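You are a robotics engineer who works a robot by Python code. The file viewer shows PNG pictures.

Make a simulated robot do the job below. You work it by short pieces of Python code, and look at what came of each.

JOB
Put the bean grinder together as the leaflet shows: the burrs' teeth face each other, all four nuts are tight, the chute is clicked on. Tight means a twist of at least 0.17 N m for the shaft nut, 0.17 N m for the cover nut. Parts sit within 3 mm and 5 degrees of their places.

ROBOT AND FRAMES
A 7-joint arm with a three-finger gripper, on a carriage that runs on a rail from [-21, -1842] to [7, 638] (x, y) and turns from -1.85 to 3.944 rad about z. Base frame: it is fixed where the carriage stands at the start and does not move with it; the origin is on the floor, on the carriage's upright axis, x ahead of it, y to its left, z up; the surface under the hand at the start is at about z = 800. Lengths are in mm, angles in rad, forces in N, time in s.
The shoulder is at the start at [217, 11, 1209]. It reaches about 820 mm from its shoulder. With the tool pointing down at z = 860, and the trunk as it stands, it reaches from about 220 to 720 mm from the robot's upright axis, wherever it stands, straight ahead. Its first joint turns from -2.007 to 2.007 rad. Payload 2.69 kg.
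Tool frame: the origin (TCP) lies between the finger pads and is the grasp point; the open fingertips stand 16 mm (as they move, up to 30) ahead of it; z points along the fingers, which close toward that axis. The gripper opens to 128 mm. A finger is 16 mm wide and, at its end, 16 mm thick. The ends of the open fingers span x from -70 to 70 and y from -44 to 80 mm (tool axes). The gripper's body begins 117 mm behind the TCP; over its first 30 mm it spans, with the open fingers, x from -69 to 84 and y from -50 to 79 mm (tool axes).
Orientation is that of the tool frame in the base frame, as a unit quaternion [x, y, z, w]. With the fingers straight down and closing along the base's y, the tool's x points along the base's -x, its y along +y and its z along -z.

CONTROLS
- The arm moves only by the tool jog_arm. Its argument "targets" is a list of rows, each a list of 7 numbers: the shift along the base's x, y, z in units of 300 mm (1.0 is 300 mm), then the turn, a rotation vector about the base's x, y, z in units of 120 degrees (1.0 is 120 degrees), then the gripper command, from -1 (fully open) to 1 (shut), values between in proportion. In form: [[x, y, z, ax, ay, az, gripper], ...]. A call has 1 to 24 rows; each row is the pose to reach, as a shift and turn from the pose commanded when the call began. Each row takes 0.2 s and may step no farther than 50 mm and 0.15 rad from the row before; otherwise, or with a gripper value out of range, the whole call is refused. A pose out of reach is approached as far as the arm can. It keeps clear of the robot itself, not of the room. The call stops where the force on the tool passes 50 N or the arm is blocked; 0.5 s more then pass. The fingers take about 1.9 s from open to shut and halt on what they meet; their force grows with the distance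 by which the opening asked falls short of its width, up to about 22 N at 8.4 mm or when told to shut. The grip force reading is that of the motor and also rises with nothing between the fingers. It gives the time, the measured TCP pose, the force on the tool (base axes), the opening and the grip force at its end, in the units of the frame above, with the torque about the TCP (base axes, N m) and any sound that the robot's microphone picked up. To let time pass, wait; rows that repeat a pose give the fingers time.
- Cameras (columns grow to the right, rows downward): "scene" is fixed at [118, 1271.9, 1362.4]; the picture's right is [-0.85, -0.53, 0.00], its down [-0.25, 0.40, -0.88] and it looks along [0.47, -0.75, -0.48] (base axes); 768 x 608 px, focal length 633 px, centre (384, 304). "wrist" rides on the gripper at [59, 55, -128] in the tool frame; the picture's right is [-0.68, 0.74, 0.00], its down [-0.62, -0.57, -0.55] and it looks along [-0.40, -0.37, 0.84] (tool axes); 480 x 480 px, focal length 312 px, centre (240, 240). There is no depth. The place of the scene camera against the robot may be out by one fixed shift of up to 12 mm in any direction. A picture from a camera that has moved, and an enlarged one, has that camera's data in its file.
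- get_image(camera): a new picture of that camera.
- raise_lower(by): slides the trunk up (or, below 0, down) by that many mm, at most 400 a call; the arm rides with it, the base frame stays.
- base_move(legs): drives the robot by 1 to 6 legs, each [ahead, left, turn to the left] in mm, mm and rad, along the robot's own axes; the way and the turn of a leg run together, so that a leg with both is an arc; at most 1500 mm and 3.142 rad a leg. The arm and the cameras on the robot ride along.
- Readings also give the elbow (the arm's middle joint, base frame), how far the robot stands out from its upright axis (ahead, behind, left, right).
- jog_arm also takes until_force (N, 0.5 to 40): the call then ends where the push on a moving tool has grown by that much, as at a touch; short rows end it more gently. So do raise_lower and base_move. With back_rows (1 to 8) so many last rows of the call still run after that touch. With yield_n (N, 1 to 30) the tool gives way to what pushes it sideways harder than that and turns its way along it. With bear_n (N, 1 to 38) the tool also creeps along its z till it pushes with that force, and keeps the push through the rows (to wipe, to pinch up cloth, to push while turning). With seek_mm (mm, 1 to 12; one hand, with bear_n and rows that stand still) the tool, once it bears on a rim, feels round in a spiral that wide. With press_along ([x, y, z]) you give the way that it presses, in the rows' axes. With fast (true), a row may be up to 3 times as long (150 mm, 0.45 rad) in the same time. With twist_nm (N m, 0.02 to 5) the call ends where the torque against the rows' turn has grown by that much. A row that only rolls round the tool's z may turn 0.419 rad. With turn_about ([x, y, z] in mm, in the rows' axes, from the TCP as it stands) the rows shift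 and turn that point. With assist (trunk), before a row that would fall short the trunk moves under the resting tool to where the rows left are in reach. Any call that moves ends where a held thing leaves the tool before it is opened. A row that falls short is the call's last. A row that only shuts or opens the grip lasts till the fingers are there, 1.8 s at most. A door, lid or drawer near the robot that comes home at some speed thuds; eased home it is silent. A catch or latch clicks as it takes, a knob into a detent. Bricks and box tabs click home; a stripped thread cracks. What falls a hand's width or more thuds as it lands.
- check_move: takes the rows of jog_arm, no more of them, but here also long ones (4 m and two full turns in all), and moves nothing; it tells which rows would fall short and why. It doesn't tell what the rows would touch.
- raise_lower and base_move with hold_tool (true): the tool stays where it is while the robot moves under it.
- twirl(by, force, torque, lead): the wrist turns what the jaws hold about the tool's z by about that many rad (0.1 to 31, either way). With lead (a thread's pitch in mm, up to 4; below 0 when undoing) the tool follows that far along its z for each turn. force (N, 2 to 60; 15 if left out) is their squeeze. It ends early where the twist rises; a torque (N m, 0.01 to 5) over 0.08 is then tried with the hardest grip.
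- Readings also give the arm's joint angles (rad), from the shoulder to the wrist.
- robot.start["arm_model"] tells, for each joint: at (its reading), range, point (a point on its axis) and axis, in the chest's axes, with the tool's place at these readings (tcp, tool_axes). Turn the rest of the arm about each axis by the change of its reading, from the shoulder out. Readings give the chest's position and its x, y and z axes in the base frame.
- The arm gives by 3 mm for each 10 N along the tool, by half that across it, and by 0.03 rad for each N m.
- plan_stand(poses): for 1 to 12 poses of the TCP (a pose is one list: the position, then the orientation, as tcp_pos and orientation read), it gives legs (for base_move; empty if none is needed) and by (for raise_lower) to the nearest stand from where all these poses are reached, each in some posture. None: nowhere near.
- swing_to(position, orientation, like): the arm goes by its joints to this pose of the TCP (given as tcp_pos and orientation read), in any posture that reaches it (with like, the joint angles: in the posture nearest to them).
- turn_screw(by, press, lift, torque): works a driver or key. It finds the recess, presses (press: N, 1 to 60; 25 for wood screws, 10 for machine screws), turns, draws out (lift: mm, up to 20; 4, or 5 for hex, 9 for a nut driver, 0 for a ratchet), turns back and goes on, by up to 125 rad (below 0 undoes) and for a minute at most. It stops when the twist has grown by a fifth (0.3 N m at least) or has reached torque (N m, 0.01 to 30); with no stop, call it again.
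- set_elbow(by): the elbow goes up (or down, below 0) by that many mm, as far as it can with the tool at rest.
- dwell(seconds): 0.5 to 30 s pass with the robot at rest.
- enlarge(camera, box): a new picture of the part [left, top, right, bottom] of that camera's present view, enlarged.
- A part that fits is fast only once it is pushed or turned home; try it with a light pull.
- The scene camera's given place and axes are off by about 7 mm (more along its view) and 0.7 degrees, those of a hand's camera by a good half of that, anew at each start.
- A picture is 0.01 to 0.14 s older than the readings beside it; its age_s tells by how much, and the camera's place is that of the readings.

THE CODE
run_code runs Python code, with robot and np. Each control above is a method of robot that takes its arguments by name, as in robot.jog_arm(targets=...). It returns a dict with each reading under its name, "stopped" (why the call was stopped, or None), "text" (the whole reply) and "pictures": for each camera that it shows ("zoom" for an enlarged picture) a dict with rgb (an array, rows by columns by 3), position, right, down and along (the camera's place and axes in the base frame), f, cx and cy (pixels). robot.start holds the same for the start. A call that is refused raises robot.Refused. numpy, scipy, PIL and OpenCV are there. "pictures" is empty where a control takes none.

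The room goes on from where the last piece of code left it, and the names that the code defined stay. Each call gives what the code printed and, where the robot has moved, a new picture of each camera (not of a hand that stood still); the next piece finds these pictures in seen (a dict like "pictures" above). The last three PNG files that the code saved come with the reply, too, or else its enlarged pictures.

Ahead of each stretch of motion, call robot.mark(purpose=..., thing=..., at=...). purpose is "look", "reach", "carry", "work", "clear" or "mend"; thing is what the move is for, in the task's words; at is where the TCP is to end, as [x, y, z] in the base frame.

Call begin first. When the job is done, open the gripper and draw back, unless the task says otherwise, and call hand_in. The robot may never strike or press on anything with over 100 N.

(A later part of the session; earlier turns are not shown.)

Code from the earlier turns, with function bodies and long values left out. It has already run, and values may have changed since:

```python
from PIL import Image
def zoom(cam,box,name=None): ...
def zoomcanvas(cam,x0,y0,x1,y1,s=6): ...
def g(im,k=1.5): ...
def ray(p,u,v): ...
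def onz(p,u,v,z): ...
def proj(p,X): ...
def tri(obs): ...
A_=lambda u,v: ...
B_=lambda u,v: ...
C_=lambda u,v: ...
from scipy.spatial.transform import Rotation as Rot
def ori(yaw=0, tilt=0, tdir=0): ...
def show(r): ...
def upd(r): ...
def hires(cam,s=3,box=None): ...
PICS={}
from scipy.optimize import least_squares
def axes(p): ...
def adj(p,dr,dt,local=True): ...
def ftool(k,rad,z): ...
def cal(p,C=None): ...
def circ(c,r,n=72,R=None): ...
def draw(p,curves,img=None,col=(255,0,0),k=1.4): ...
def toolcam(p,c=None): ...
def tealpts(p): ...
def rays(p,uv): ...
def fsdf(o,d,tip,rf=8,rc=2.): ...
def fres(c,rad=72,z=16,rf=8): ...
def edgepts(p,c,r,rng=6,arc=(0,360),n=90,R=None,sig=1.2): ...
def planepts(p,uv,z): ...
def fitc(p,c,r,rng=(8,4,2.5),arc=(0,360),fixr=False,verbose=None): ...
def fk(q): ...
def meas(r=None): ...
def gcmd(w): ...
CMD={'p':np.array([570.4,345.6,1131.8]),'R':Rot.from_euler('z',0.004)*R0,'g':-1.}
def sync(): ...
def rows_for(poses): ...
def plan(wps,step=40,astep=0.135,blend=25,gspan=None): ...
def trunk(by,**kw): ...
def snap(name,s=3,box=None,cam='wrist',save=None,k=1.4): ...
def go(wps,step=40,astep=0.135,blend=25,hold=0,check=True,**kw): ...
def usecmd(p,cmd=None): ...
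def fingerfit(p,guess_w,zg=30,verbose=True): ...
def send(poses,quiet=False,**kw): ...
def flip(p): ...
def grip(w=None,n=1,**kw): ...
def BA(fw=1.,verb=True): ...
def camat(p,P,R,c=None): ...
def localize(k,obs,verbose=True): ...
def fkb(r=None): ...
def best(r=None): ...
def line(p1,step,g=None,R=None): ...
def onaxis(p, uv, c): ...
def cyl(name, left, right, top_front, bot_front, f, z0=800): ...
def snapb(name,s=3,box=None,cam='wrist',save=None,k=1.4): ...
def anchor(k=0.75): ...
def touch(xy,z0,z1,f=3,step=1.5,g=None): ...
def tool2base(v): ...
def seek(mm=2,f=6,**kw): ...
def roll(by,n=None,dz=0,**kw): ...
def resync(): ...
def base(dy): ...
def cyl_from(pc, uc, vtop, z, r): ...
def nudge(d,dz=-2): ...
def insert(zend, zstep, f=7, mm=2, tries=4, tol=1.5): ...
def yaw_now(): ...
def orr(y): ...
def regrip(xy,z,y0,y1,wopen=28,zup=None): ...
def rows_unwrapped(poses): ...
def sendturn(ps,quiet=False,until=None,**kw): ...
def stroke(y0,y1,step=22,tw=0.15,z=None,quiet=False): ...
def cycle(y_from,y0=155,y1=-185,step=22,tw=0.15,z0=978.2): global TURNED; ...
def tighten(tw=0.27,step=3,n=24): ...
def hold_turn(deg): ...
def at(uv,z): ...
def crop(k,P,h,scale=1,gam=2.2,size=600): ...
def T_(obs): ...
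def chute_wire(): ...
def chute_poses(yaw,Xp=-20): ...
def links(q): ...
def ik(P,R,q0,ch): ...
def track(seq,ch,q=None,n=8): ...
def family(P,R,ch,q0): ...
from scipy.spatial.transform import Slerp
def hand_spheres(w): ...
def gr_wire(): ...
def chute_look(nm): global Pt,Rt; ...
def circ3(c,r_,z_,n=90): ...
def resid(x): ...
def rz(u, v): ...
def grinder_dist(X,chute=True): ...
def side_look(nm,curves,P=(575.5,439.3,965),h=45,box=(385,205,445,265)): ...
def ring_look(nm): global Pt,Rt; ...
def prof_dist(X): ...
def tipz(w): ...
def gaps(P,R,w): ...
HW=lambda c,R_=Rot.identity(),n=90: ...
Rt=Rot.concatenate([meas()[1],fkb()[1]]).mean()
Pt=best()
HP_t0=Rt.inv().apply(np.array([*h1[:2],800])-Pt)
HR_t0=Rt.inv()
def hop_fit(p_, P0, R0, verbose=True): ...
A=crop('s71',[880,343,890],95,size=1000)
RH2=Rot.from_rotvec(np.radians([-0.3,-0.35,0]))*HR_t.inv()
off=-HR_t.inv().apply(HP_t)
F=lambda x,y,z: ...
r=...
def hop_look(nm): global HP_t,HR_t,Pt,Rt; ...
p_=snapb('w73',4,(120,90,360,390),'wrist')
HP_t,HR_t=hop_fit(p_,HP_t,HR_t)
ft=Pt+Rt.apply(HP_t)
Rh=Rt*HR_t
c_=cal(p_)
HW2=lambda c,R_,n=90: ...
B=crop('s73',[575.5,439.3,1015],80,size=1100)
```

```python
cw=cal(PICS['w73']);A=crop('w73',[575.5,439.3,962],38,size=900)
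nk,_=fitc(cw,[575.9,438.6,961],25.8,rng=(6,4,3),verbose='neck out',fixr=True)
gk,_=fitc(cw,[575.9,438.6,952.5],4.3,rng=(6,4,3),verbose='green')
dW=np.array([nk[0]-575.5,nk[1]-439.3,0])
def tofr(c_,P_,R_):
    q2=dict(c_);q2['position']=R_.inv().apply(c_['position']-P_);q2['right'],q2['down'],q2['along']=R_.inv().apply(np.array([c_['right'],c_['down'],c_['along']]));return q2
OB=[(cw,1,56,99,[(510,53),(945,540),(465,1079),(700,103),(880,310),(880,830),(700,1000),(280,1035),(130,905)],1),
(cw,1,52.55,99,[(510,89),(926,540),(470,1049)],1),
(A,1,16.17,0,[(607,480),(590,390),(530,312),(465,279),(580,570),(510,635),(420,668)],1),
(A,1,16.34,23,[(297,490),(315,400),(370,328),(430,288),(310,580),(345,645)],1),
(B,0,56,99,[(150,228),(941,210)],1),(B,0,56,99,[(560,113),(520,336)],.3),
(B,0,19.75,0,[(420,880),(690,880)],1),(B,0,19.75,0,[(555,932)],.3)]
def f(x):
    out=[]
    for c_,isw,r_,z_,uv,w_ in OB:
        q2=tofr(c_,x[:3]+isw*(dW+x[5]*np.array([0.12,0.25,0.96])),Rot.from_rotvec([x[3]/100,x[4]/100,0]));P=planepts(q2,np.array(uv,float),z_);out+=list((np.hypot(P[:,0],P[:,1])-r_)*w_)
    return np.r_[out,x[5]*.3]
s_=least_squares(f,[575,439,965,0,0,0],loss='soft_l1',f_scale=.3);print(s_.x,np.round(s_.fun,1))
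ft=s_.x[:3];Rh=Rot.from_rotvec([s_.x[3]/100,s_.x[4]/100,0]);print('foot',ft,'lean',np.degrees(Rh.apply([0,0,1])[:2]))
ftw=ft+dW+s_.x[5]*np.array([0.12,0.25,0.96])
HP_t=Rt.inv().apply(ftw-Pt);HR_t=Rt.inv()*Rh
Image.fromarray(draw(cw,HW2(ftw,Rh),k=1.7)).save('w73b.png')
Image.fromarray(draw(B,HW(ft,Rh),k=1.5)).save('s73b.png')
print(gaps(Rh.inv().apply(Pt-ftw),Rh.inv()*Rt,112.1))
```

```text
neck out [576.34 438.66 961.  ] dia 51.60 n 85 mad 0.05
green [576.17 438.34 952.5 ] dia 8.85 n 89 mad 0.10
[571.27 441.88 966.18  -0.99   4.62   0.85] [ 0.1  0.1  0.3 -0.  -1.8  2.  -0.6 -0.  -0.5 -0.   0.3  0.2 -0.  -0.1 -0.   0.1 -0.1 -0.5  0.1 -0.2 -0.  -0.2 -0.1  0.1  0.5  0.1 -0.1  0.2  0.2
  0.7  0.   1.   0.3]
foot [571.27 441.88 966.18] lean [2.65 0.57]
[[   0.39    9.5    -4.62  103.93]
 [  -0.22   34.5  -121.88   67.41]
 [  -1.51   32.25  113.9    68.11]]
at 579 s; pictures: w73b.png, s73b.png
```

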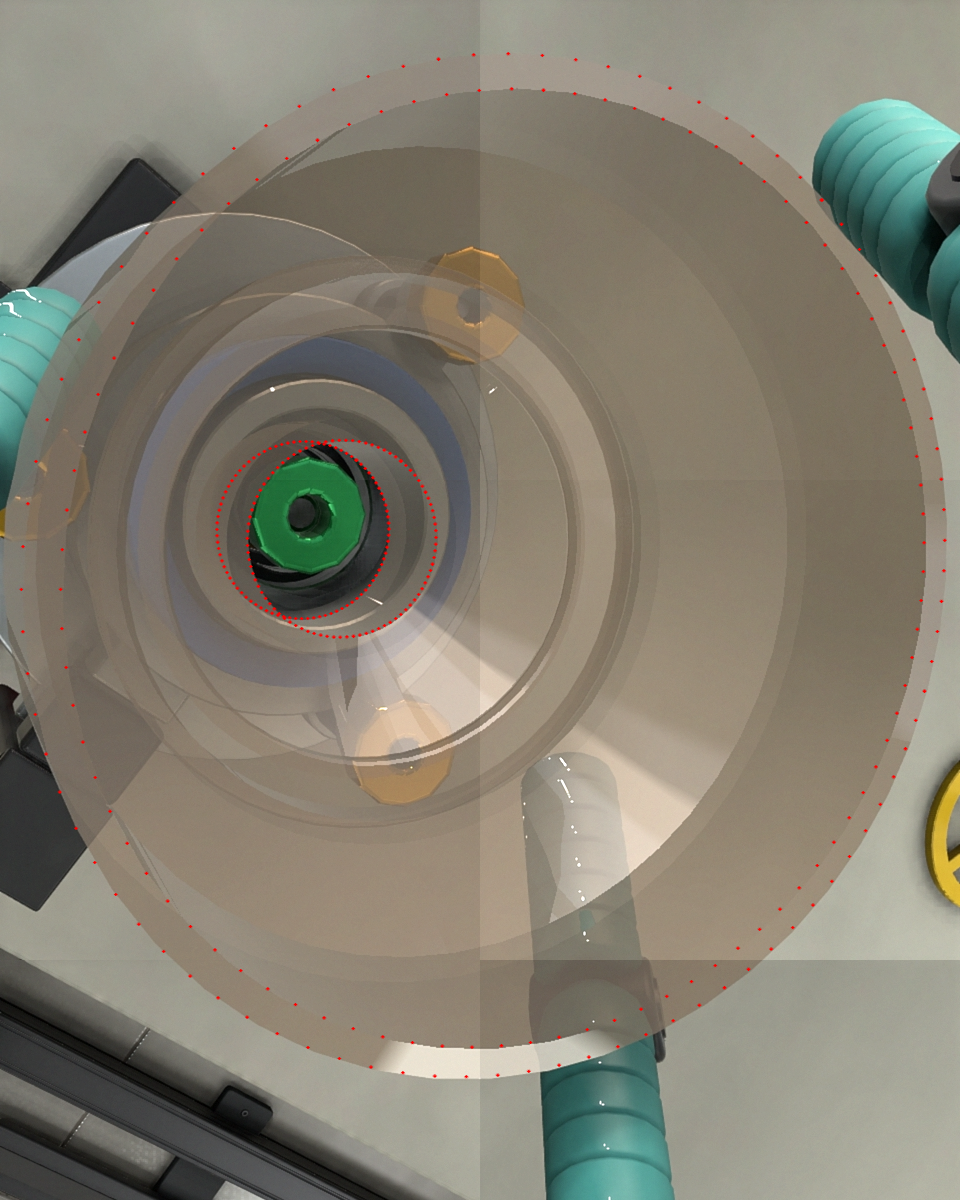

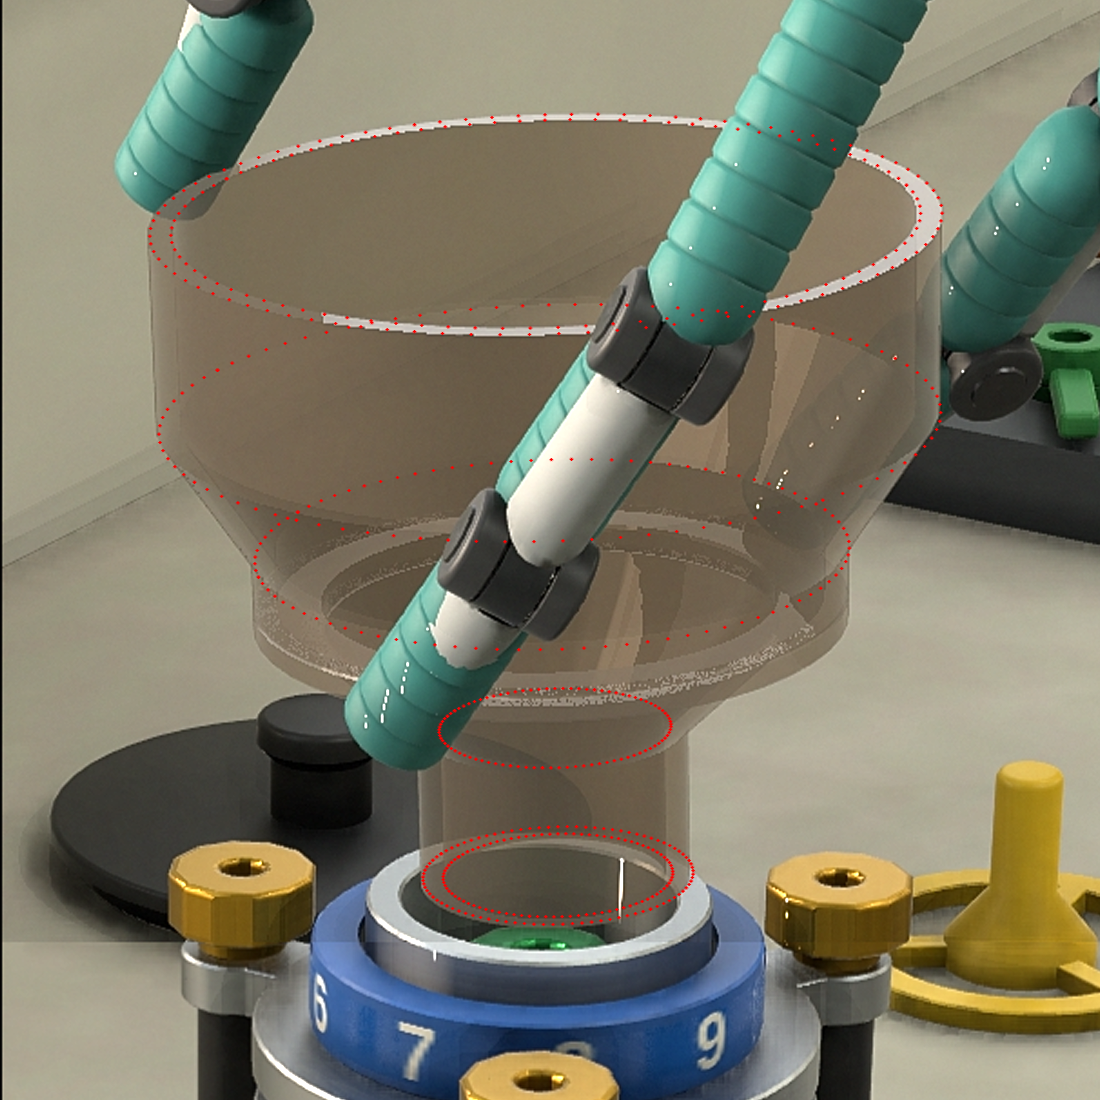

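```python
dP=(np.array([575.5,439.3,965.8])-ft)+Rh.inv().apply(Pt-ftw)-(Pt-ftw);print(dP)
dP[1]+=0.9
Pn=CMD['p']+dP;Rn=Rh.inv()*CMD['R'];sl=Slerp([0,1],Rot.concatenate([CMD['R'],Rn]))
b0=best()
r=send([(CMD['p']+dP*t,sl(t),1.) for t in (.25,.65,1.)],quiet=True);print(best()-b0,r['grip_width'],r['wrist_force'])
HEDGES=[(56.0,99,(-90,60),1.),(52.55,99,(0,360),1.),(16.17,0,(-75,15),1.),(16.34,23,(115,195),1.)]
def hop_look(nm):
    global Rt,Pt,HP_t,HR_t,ftw,Rh,dW
    Rt=Rot.concatenate([meas()[1],fkb()[1]]).mean();Pt=best()
    p_=snapb('w'+nm,4,(120,90,360,390),'wrist');c_=cal(p_)
    snapb('s'+nm,6,(365,140,485,260),'scene')
    HP_t,HR_t=hop_fit(p_,HP_t,HR_t)
    ftw=Pt+Rt.apply(HP_t);Rh=Rt*HR_t
    nk,_=fitc(c_,[575.9,439,961],25.8,rng=(8,4,3),fixr=True);gk,_=fitc(c_,[*nk[:2],952.5],4.3,rng=(6,4,3))
    dW=np.array([nk[0]-575.5,nk[1]-439.3,0])
    print('neck',nk,'green',gk,'foot',ftw,'need',(nk-ftw),'lean',np.degrees(Rh.apply([0,0,1])[:2]))
    A=crop('w'+nm,[575.5,439.3,962],38,size=900);B=crop('s'+nm,[575.5,439.3,970],45,size=900)
    cur=[circ3(nk,20.65,961),circ3(nk,25.8,961)]
    Image.fromarray(np.hstack([draw(A,cur+HW2(ftw,Rh),k=1.8),draw(B,[ftw-dW+Rh.apply(circ3((0,0),19.75,z_)) for z_ in (0,23)],k=1.5)])).save('hoplook.png')
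hop_look('74')
Image.open('hoplook.png').save('hop74.png')
```

```text
[ 0.73 -3.33 -0.12]
[ 0.64 -1.77 -0.43] 112.1 [0.2, -0.3, -0.2]
hopper shift [ 0.01  0.16 -0.19  0.28  0.06] mad 0.04
neck [576.4  439.24 961.  ] green [576.2  438.96 952.5 ] foot [576.87 440.17 966.53] need [-0.47 -0.93 -5.53] lean [-0.33  0.04]
at 580 s; pictures: scene, wrist, hoplook.png, hop74.png
```

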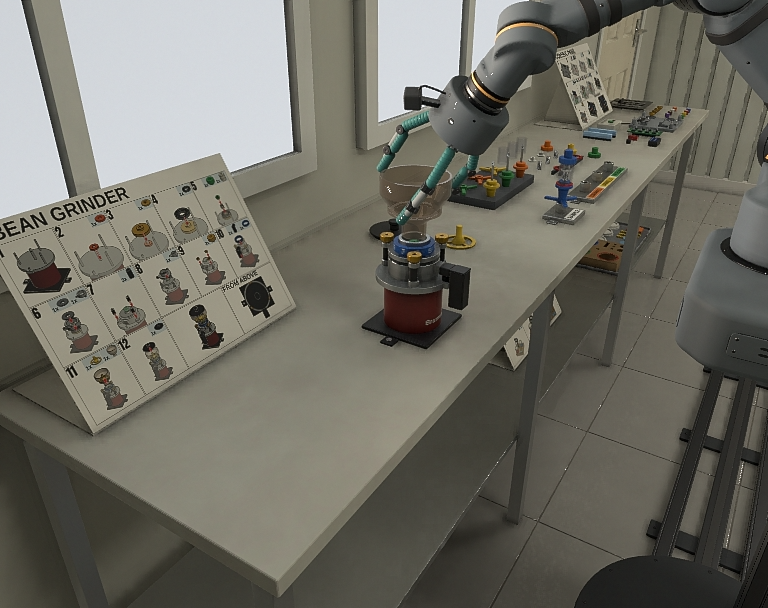

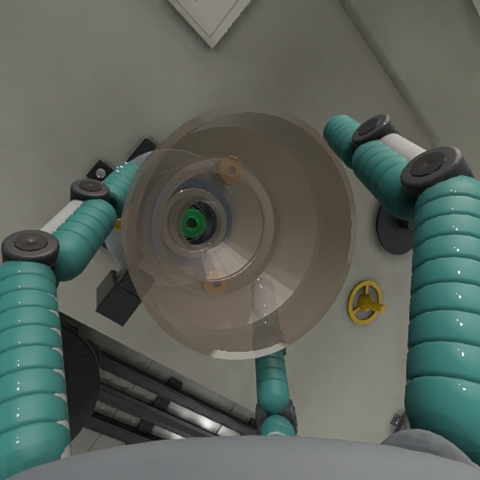

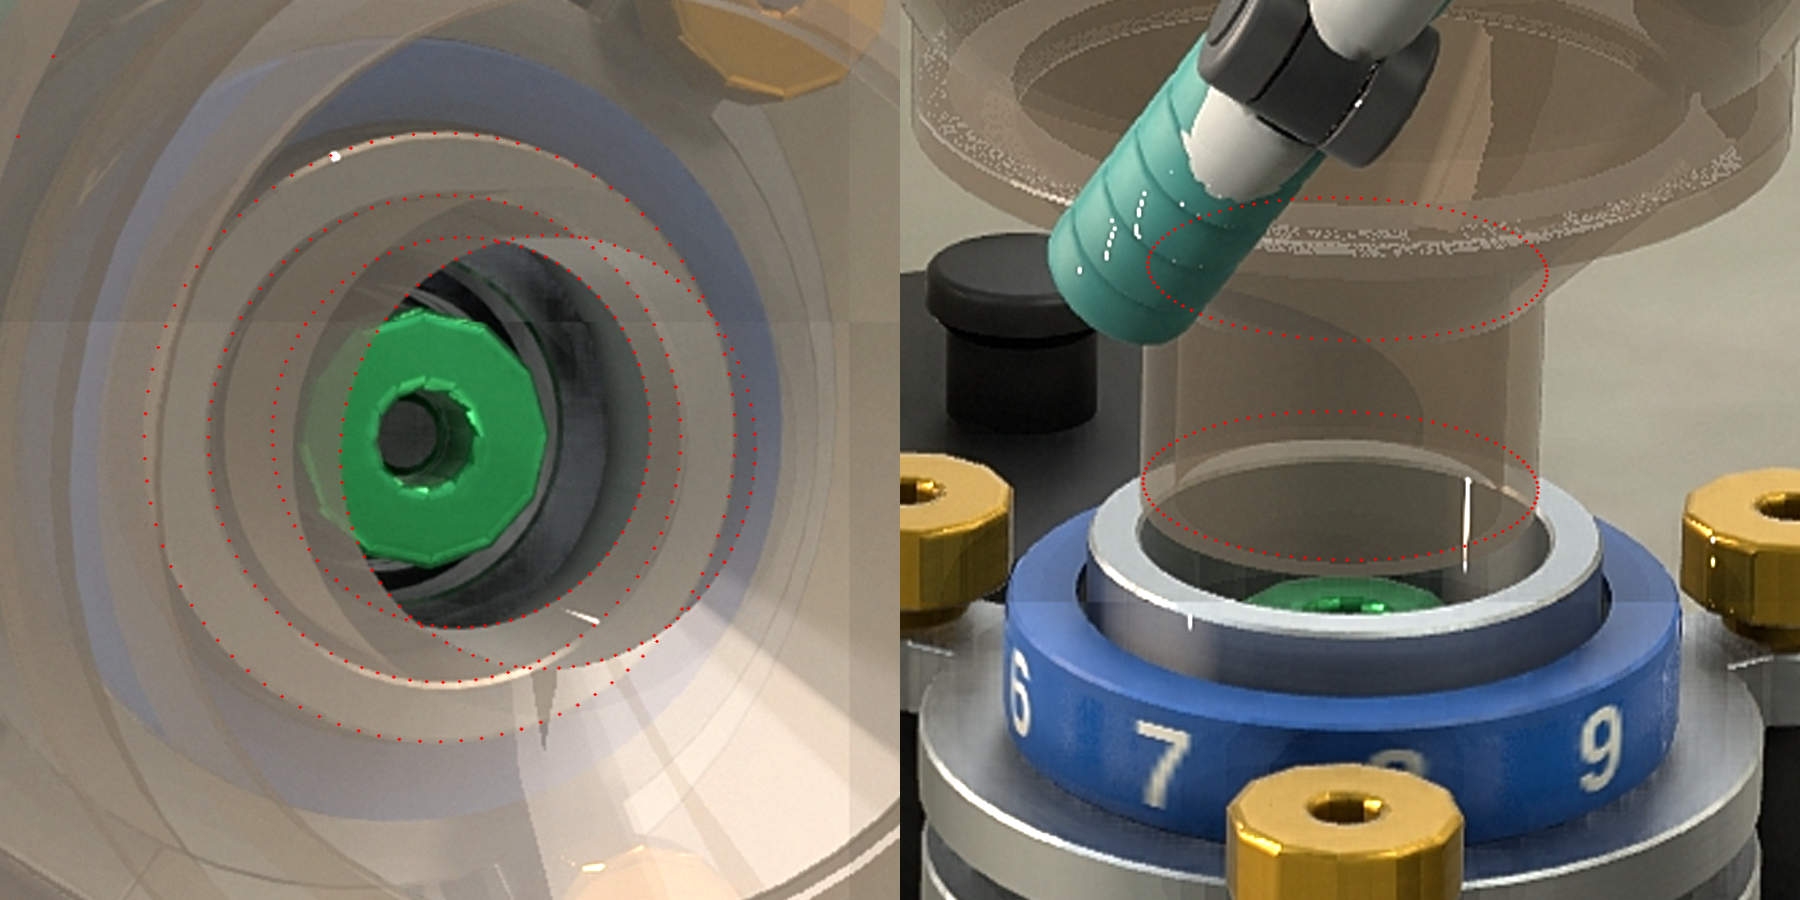

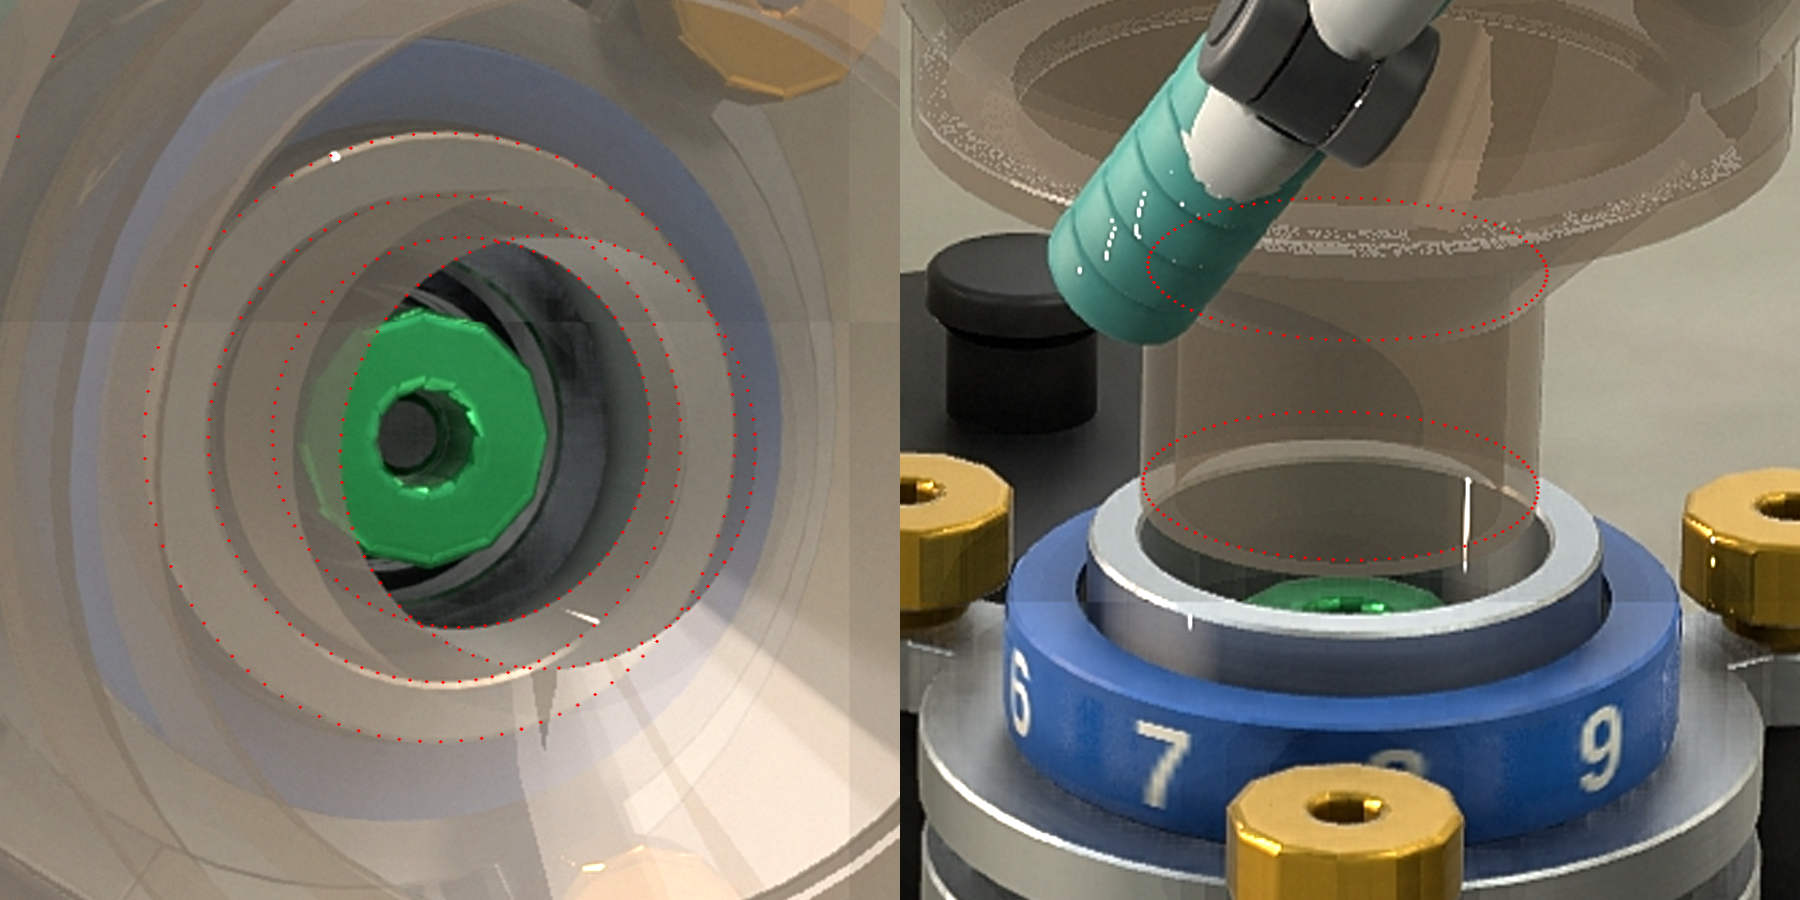

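```python
b0=best();z0=CMD['p'][2]
r=touch(CMD['p'][:2]+[-0.6,-0.7],z0-1.5,z0-28,f=3.5,step=2.0)
print('moved',best()-b0,'foot z',965+best()[2]-b0[2])
hop_look('75')
Image.open('hoplook.png').save('hop75.png')
```

```text
t 581.5 tcp [578.6, 440.5, 1038.2] q [0.696, 0.649, 0.217, 0.216] F [-0.1, -0.1, 0.3] T [-0.02, 0.03, -0.04] w 112.1 gf 17.9 stop stopped in row 5: the force on the tool changed by as much as was asked; the commanded pose now lies on the row's line, as far along as the tool got
    joint angles: [1.567, -2.129, 0.607, 1.45, -0.787, 0.744, 2.428] | joints allow a turn about the tool's z of: [0.698, -5.934] | best [ 579.61  438.3  1038.29] cmd [ 579.8   436.36 1038.42]
moved [-0.83 -1.39 -3.94] foot z 961.0631937487055
hopper shift [ 0.15 -0.08 -0.23  0.19  0.22] mad 0.04
neck [576.5 439.5 961. ] green [576.34 439.23 952.5 ] foot [575.71 439.07 962.75] need [ 0.8   0.43 -1.75] lean [-0.09 -0.17]
at 581 s; pictures: scene, wrist, hoplook.png, hop75.png
```

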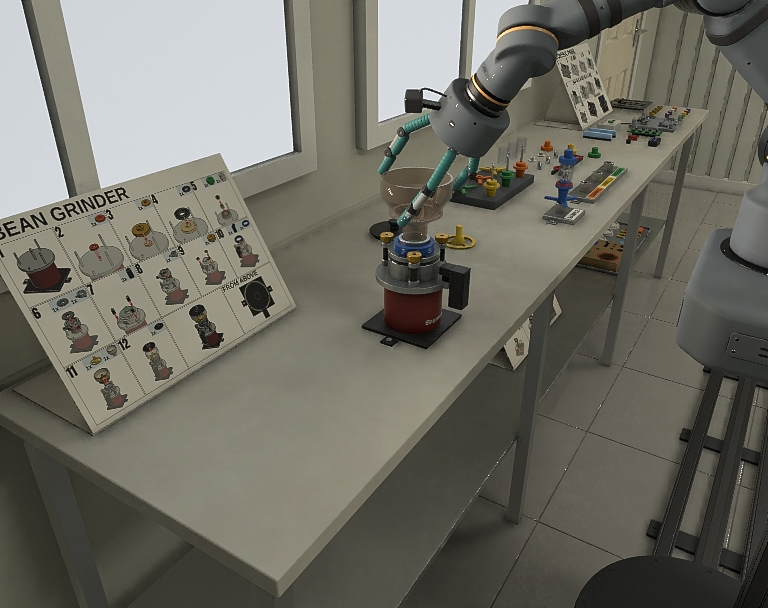

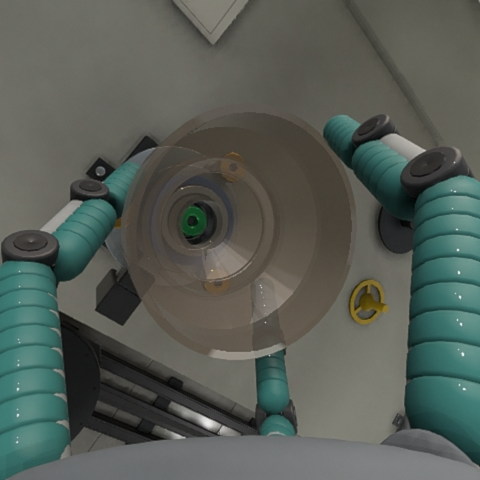

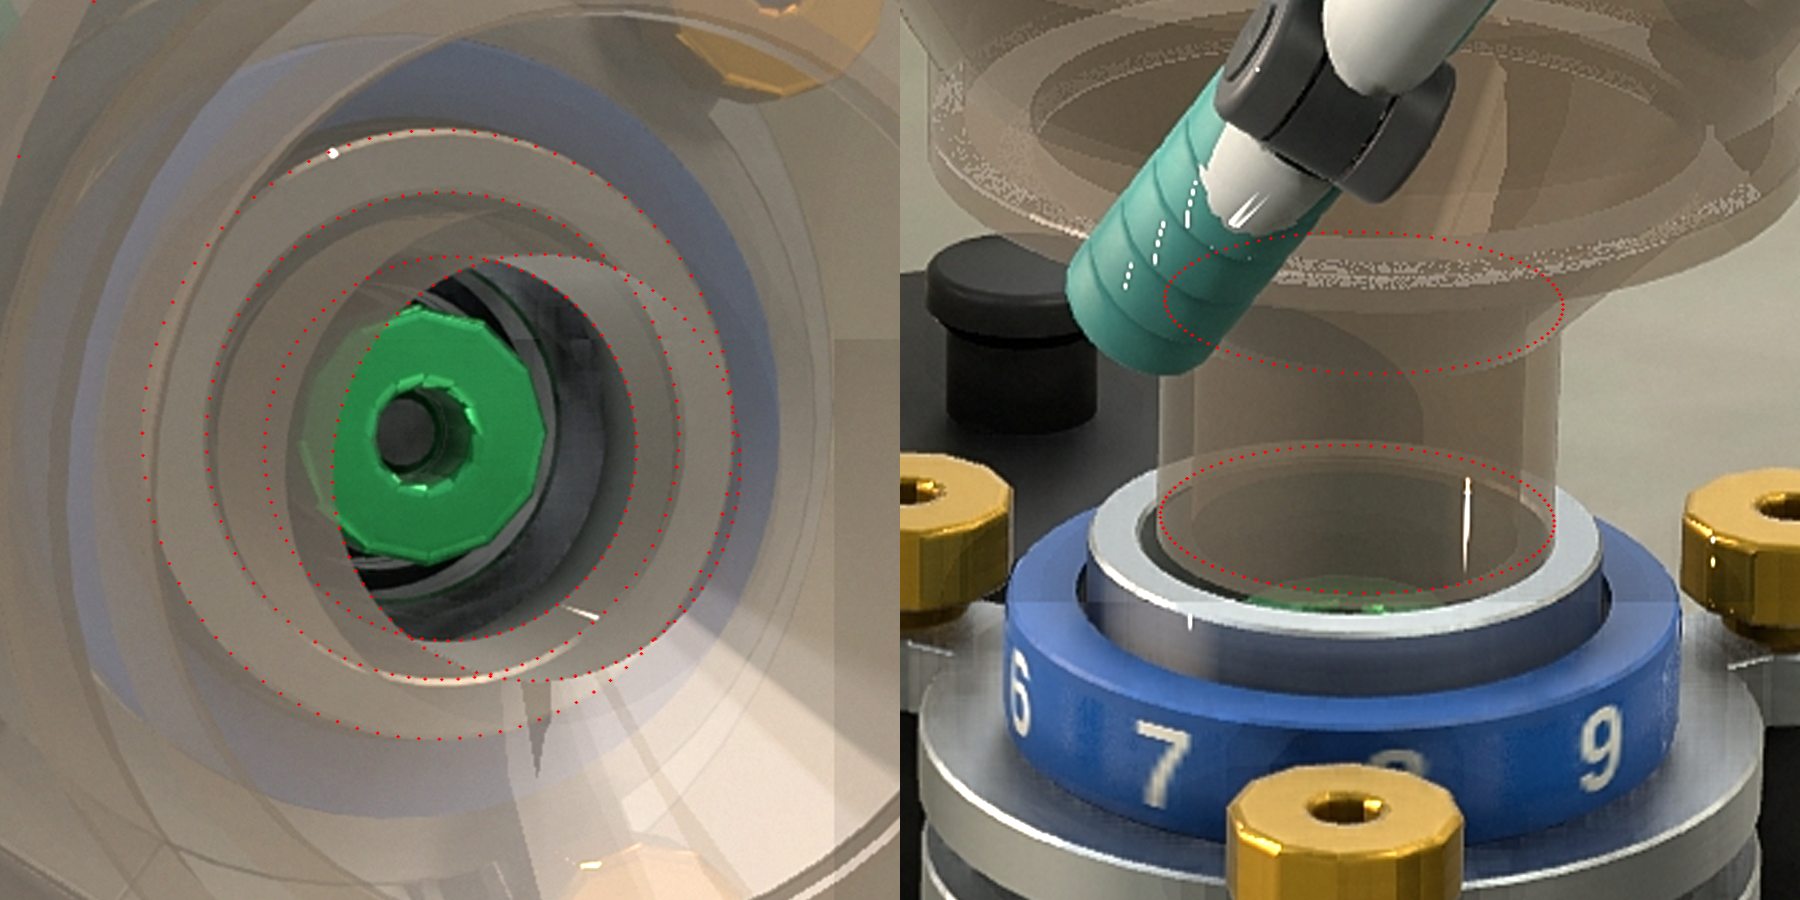

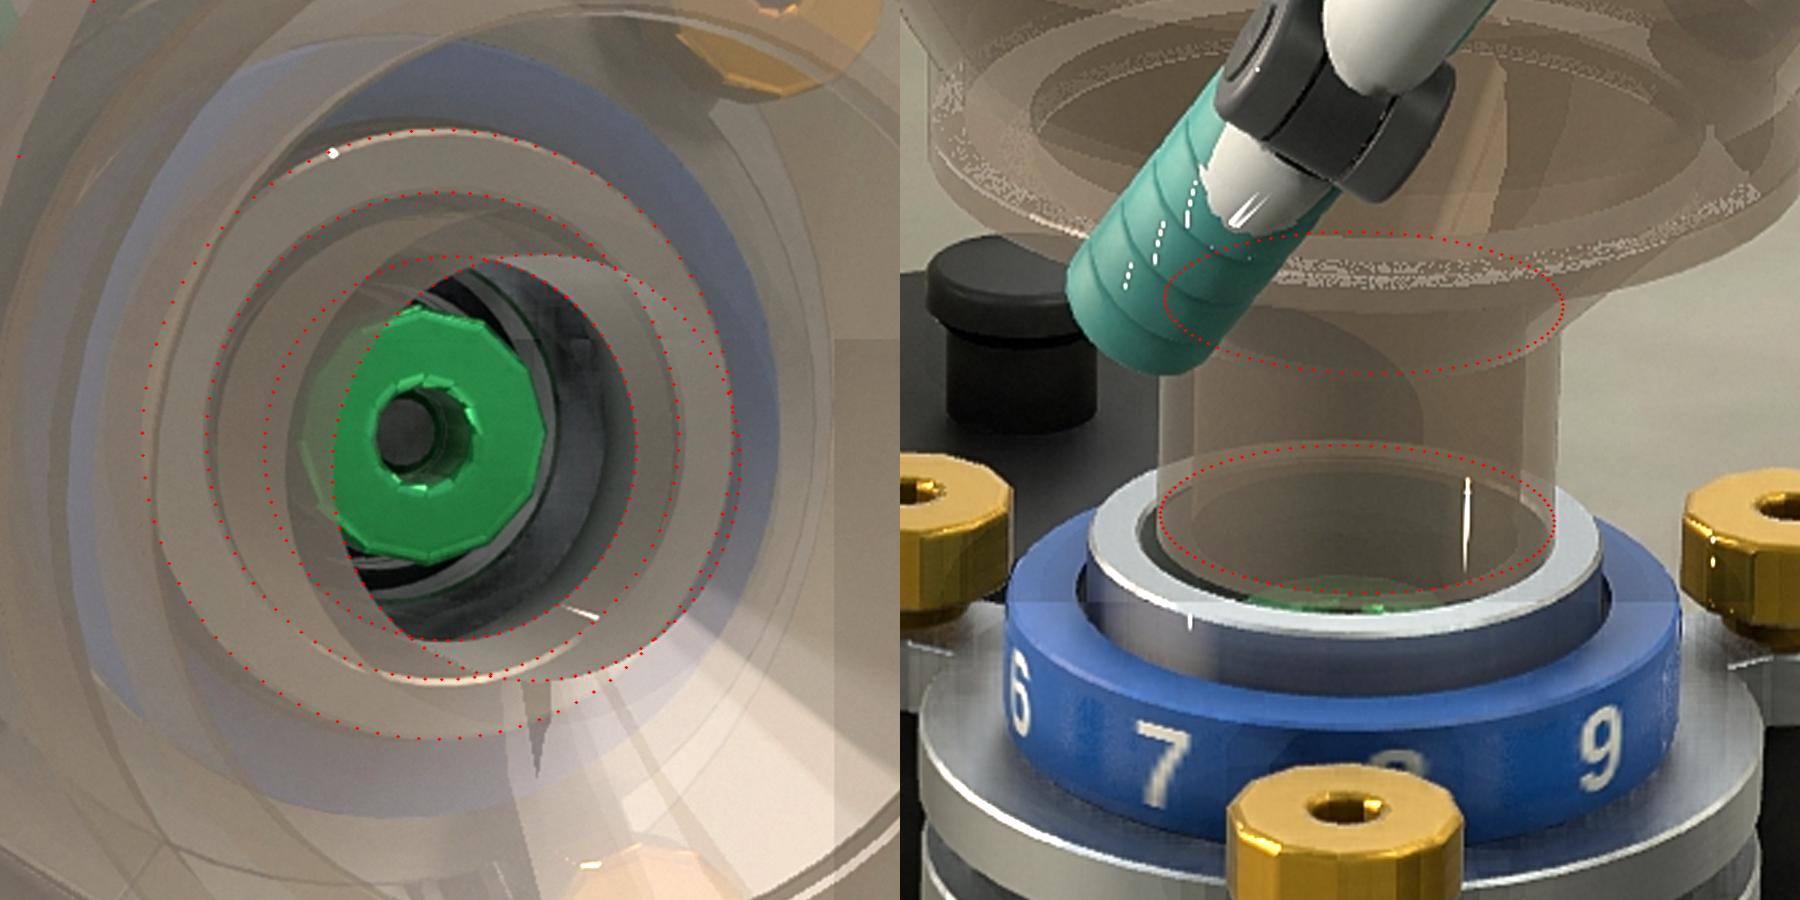

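```python
b0=best();z0=CMD['p'][2]
xy=CMD['p'][:2]+[0.8,0.7]
ps=[(np.array([*xy,z0+0.3]),CMD['R'],1.)]+[(np.array([*xy,z_]),CMD['R'],1.) for z_ in np.r_[z0-1,np.arange(z0-2.5,z0-25,-2.2)]]
r=send(ps,until_force=4)
print('moved',best()-b0,'foot z',961+best()[2]-b0[2])
hop_look('76')
Image.open('hoplook.png').save('hop76.png')
```

```text
t 584.7 tcp [580.3, 441.4, 1019.2] q [0.696, 0.649, 0.217, 0.217] F [-0.7, 0.5, -0.2] T [0.0, -0.03, 0.01] w 112.1 gf 17.8 stop stopped in row 13: the force on the tool changed by as much as was asked; the commanded pose now lies on the row's line, as far along as the tool got
    joint angles: [1.55, -2.114, 0.628, 1.504, -0.833, 0.674, 2.525] | joints allow a turn about the tool's z of: [0.698, -6.109] | best [ 580.85  438.52 1018.74] cmd [ 580.44  436.92 1018.68]
moved [  1.24   0.22 -19.55] foot z 941.4464052367211
hopper shift [ 0.23 -0.05 -0.13  0.29  0.13] mad 0.05
neck [577.04 439.48 961.  ] green [576.89 439.27 952.5 ] foot [576.91 439.4  943.27] need [ 0.12  0.08 17.73] lean [-0.07 -0.24]
at 585 s; pictures: scene, wrist, hoplook.png, hop76.png
```

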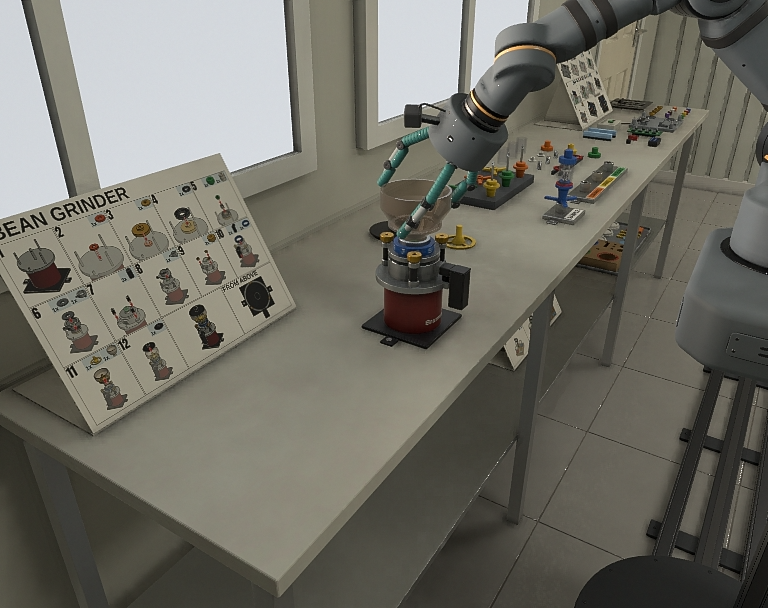

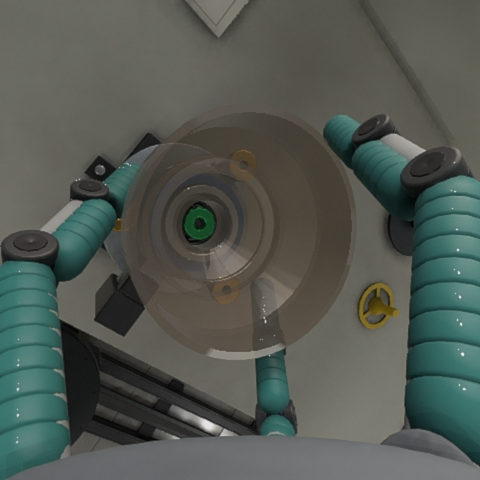

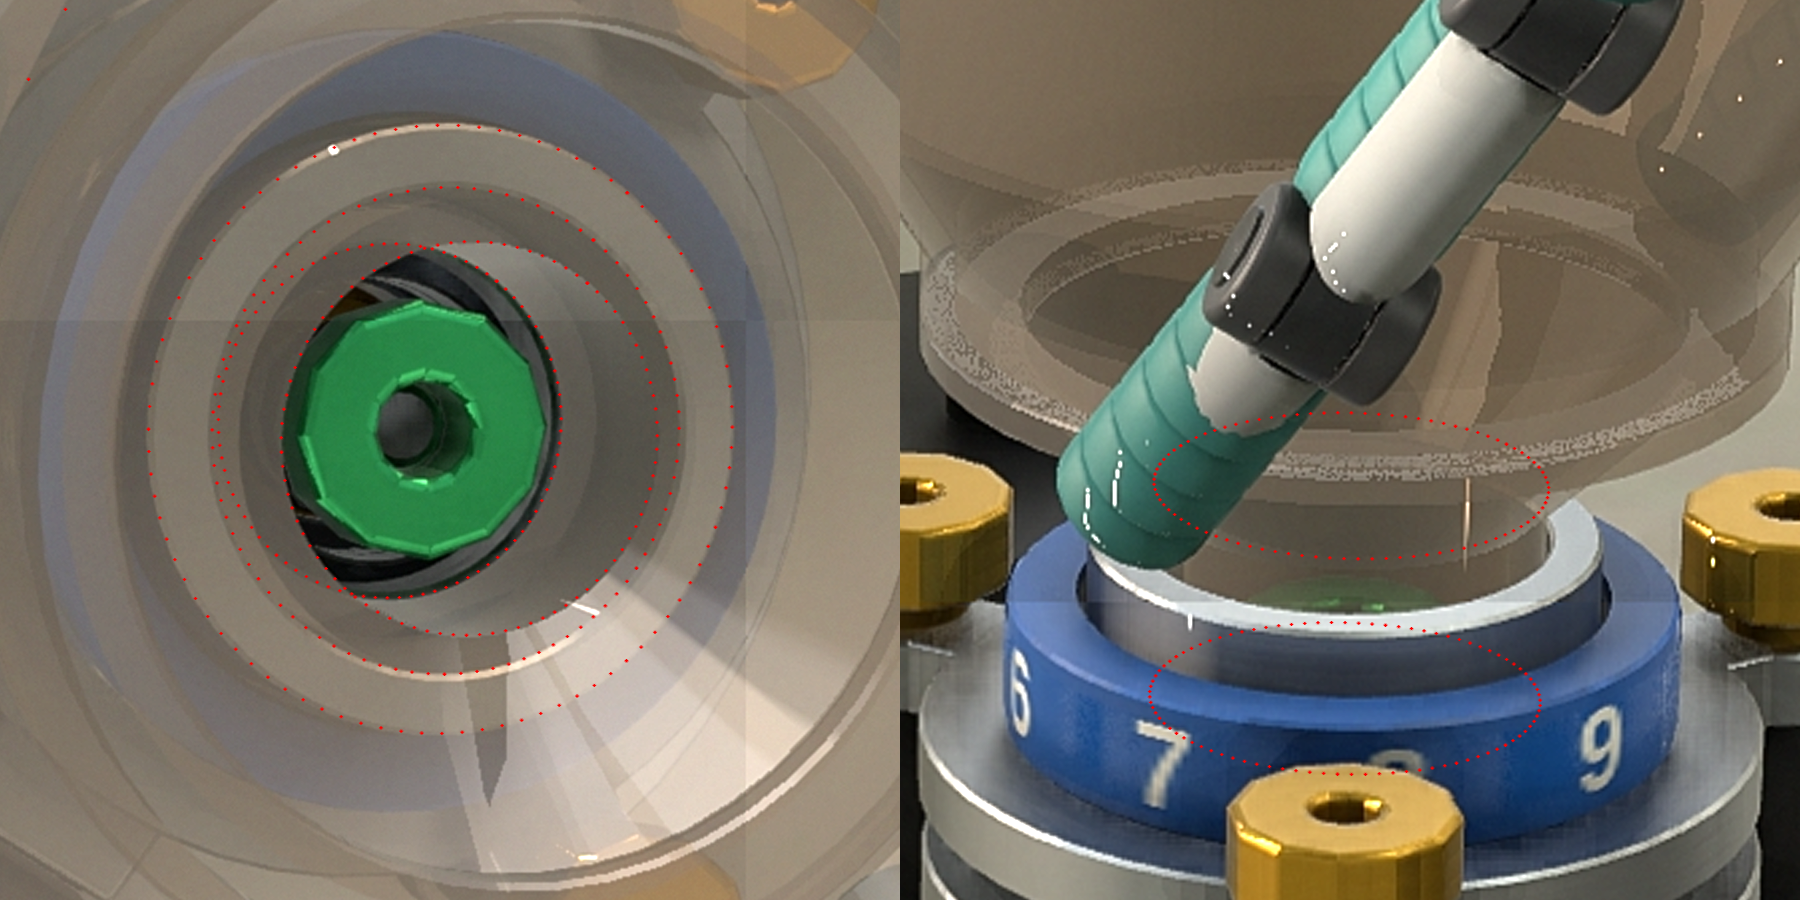

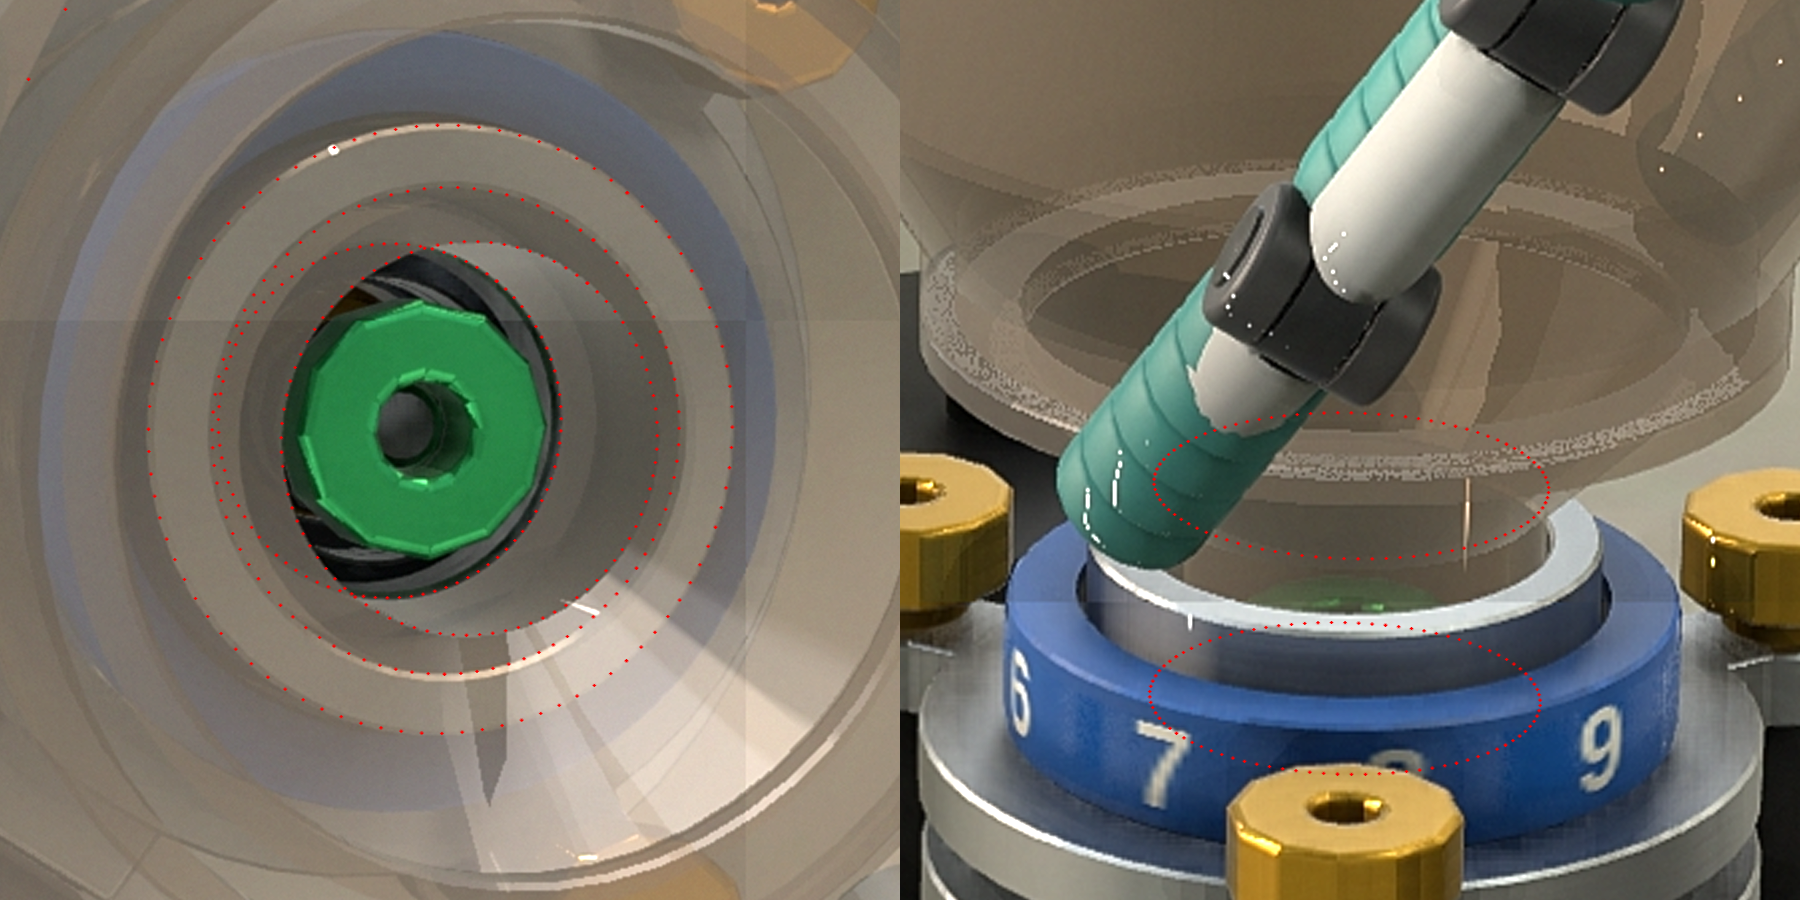

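```python
z1=robot.enlarge(camera='scene',box=[188,300,228,340])['pictures']['zoom']['rgb'];z2=robot.enlarge(camera='scene',box=[135,338,175,378])['pictures']['zoom']['rgb']
Image.fromarray(np.hstack([g(z1,1.5),g(z2,1.5)])).save('leaf2.png')
def views(X,n=6,m=30):
    good=[]
    for k,p_ in PICS.items():
        if p_.get('cam')=='wrist' and 'tcp' in p_:
            c_=cal(p_);dd=(np.array(X)-c_['position'])@c_['along']
            if dd>0:
                u,v=proj(c_,np.array(X,float))
                if m<u<c_['rgb'].shape[1]-m and m<v<c_['rgb'].shape[0]-m:good.append((round(float(c_['f']/dd),1),k,np.round(c_['position']).tolist()))
    return sorted(good)[::-1][:n]
print(views([665,71,815],12));print(views([817.6,97.5,815],12))
snapb('s77',6,(360,205,490,260),'scene')
LID=np.array([817.6,97.5]);GRD=np.array([664.8,70.8])
QL={k:crop(k,[*LID,812],65,size=700) for k in ['w67','w69','s0']}
lw=[circ3(LID,13,828.8),circ3(LID,13,823.5),circ3(LID,10.5,811),circ3(LID,56,811)]
Image.fromarray(np.hstack([draw(QL[k],lw,k=2.3) for k in QL])).save('lid.png')
```

```text
[(4.1, 'w33', [580.0, 233.0, 1009.0]), (2.8, 'w17', [699.0, 409.0, 1005.0]), (2.6, 'w19', [440.0, 376.0, 1001.0]), (2.2, 'w3', [436.0, 492.0, 1012.0]), (2.2, 'w0', [504.0, 46.0, 1268.0]), (2.0, 'w37', [543.0, 378.0, 1149.0]), (1.9, 'w7', [548.0, 516.0, 1116.0]), (1.9, 'w24', [593.0, 522.0, 1121.0]), (1.9, 'w2', [508.0, 400.0, 1169.0]), (1.9, 'w10', [551.0, 520.0, 1114.0]), (1.8, 'w6', [548.0, 518.0, 1145.0]), (1.8, 'w36', [547.0, 516.0, 1131.0])]
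[(3.1, 'w33', [580.0, 233.0, 1009.0]), (3.0, 'w69', [869.0, 406.0, 1022.0]), (3.0, 'w68', [869.0, 405.0, 1022.0]), (2.8, 'w71', [858.0, 406.0, 1041.0]), (2.8, 'w70b', [858.0, 406.0, 1041.0]), (2.8, 'w70', [858.0, 406.0, 1041.0]), (2.7, 'w17', [699.0, 409.0, 1005.0]), (2.5, 'w67', [831.0, 407.0, 1082.0]), (2.1, 'w3', [436.0, 492.0, 1012.0]), (2.1, 'w24', [593.0, 522.0, 1121.0]), (1.9, 'w37', [543.0, 378.0, 1149.0]), (1.9, 'w0', [504.0, 46.0, 1268.0])]
at 585 s; pictures: leaf2.png
```

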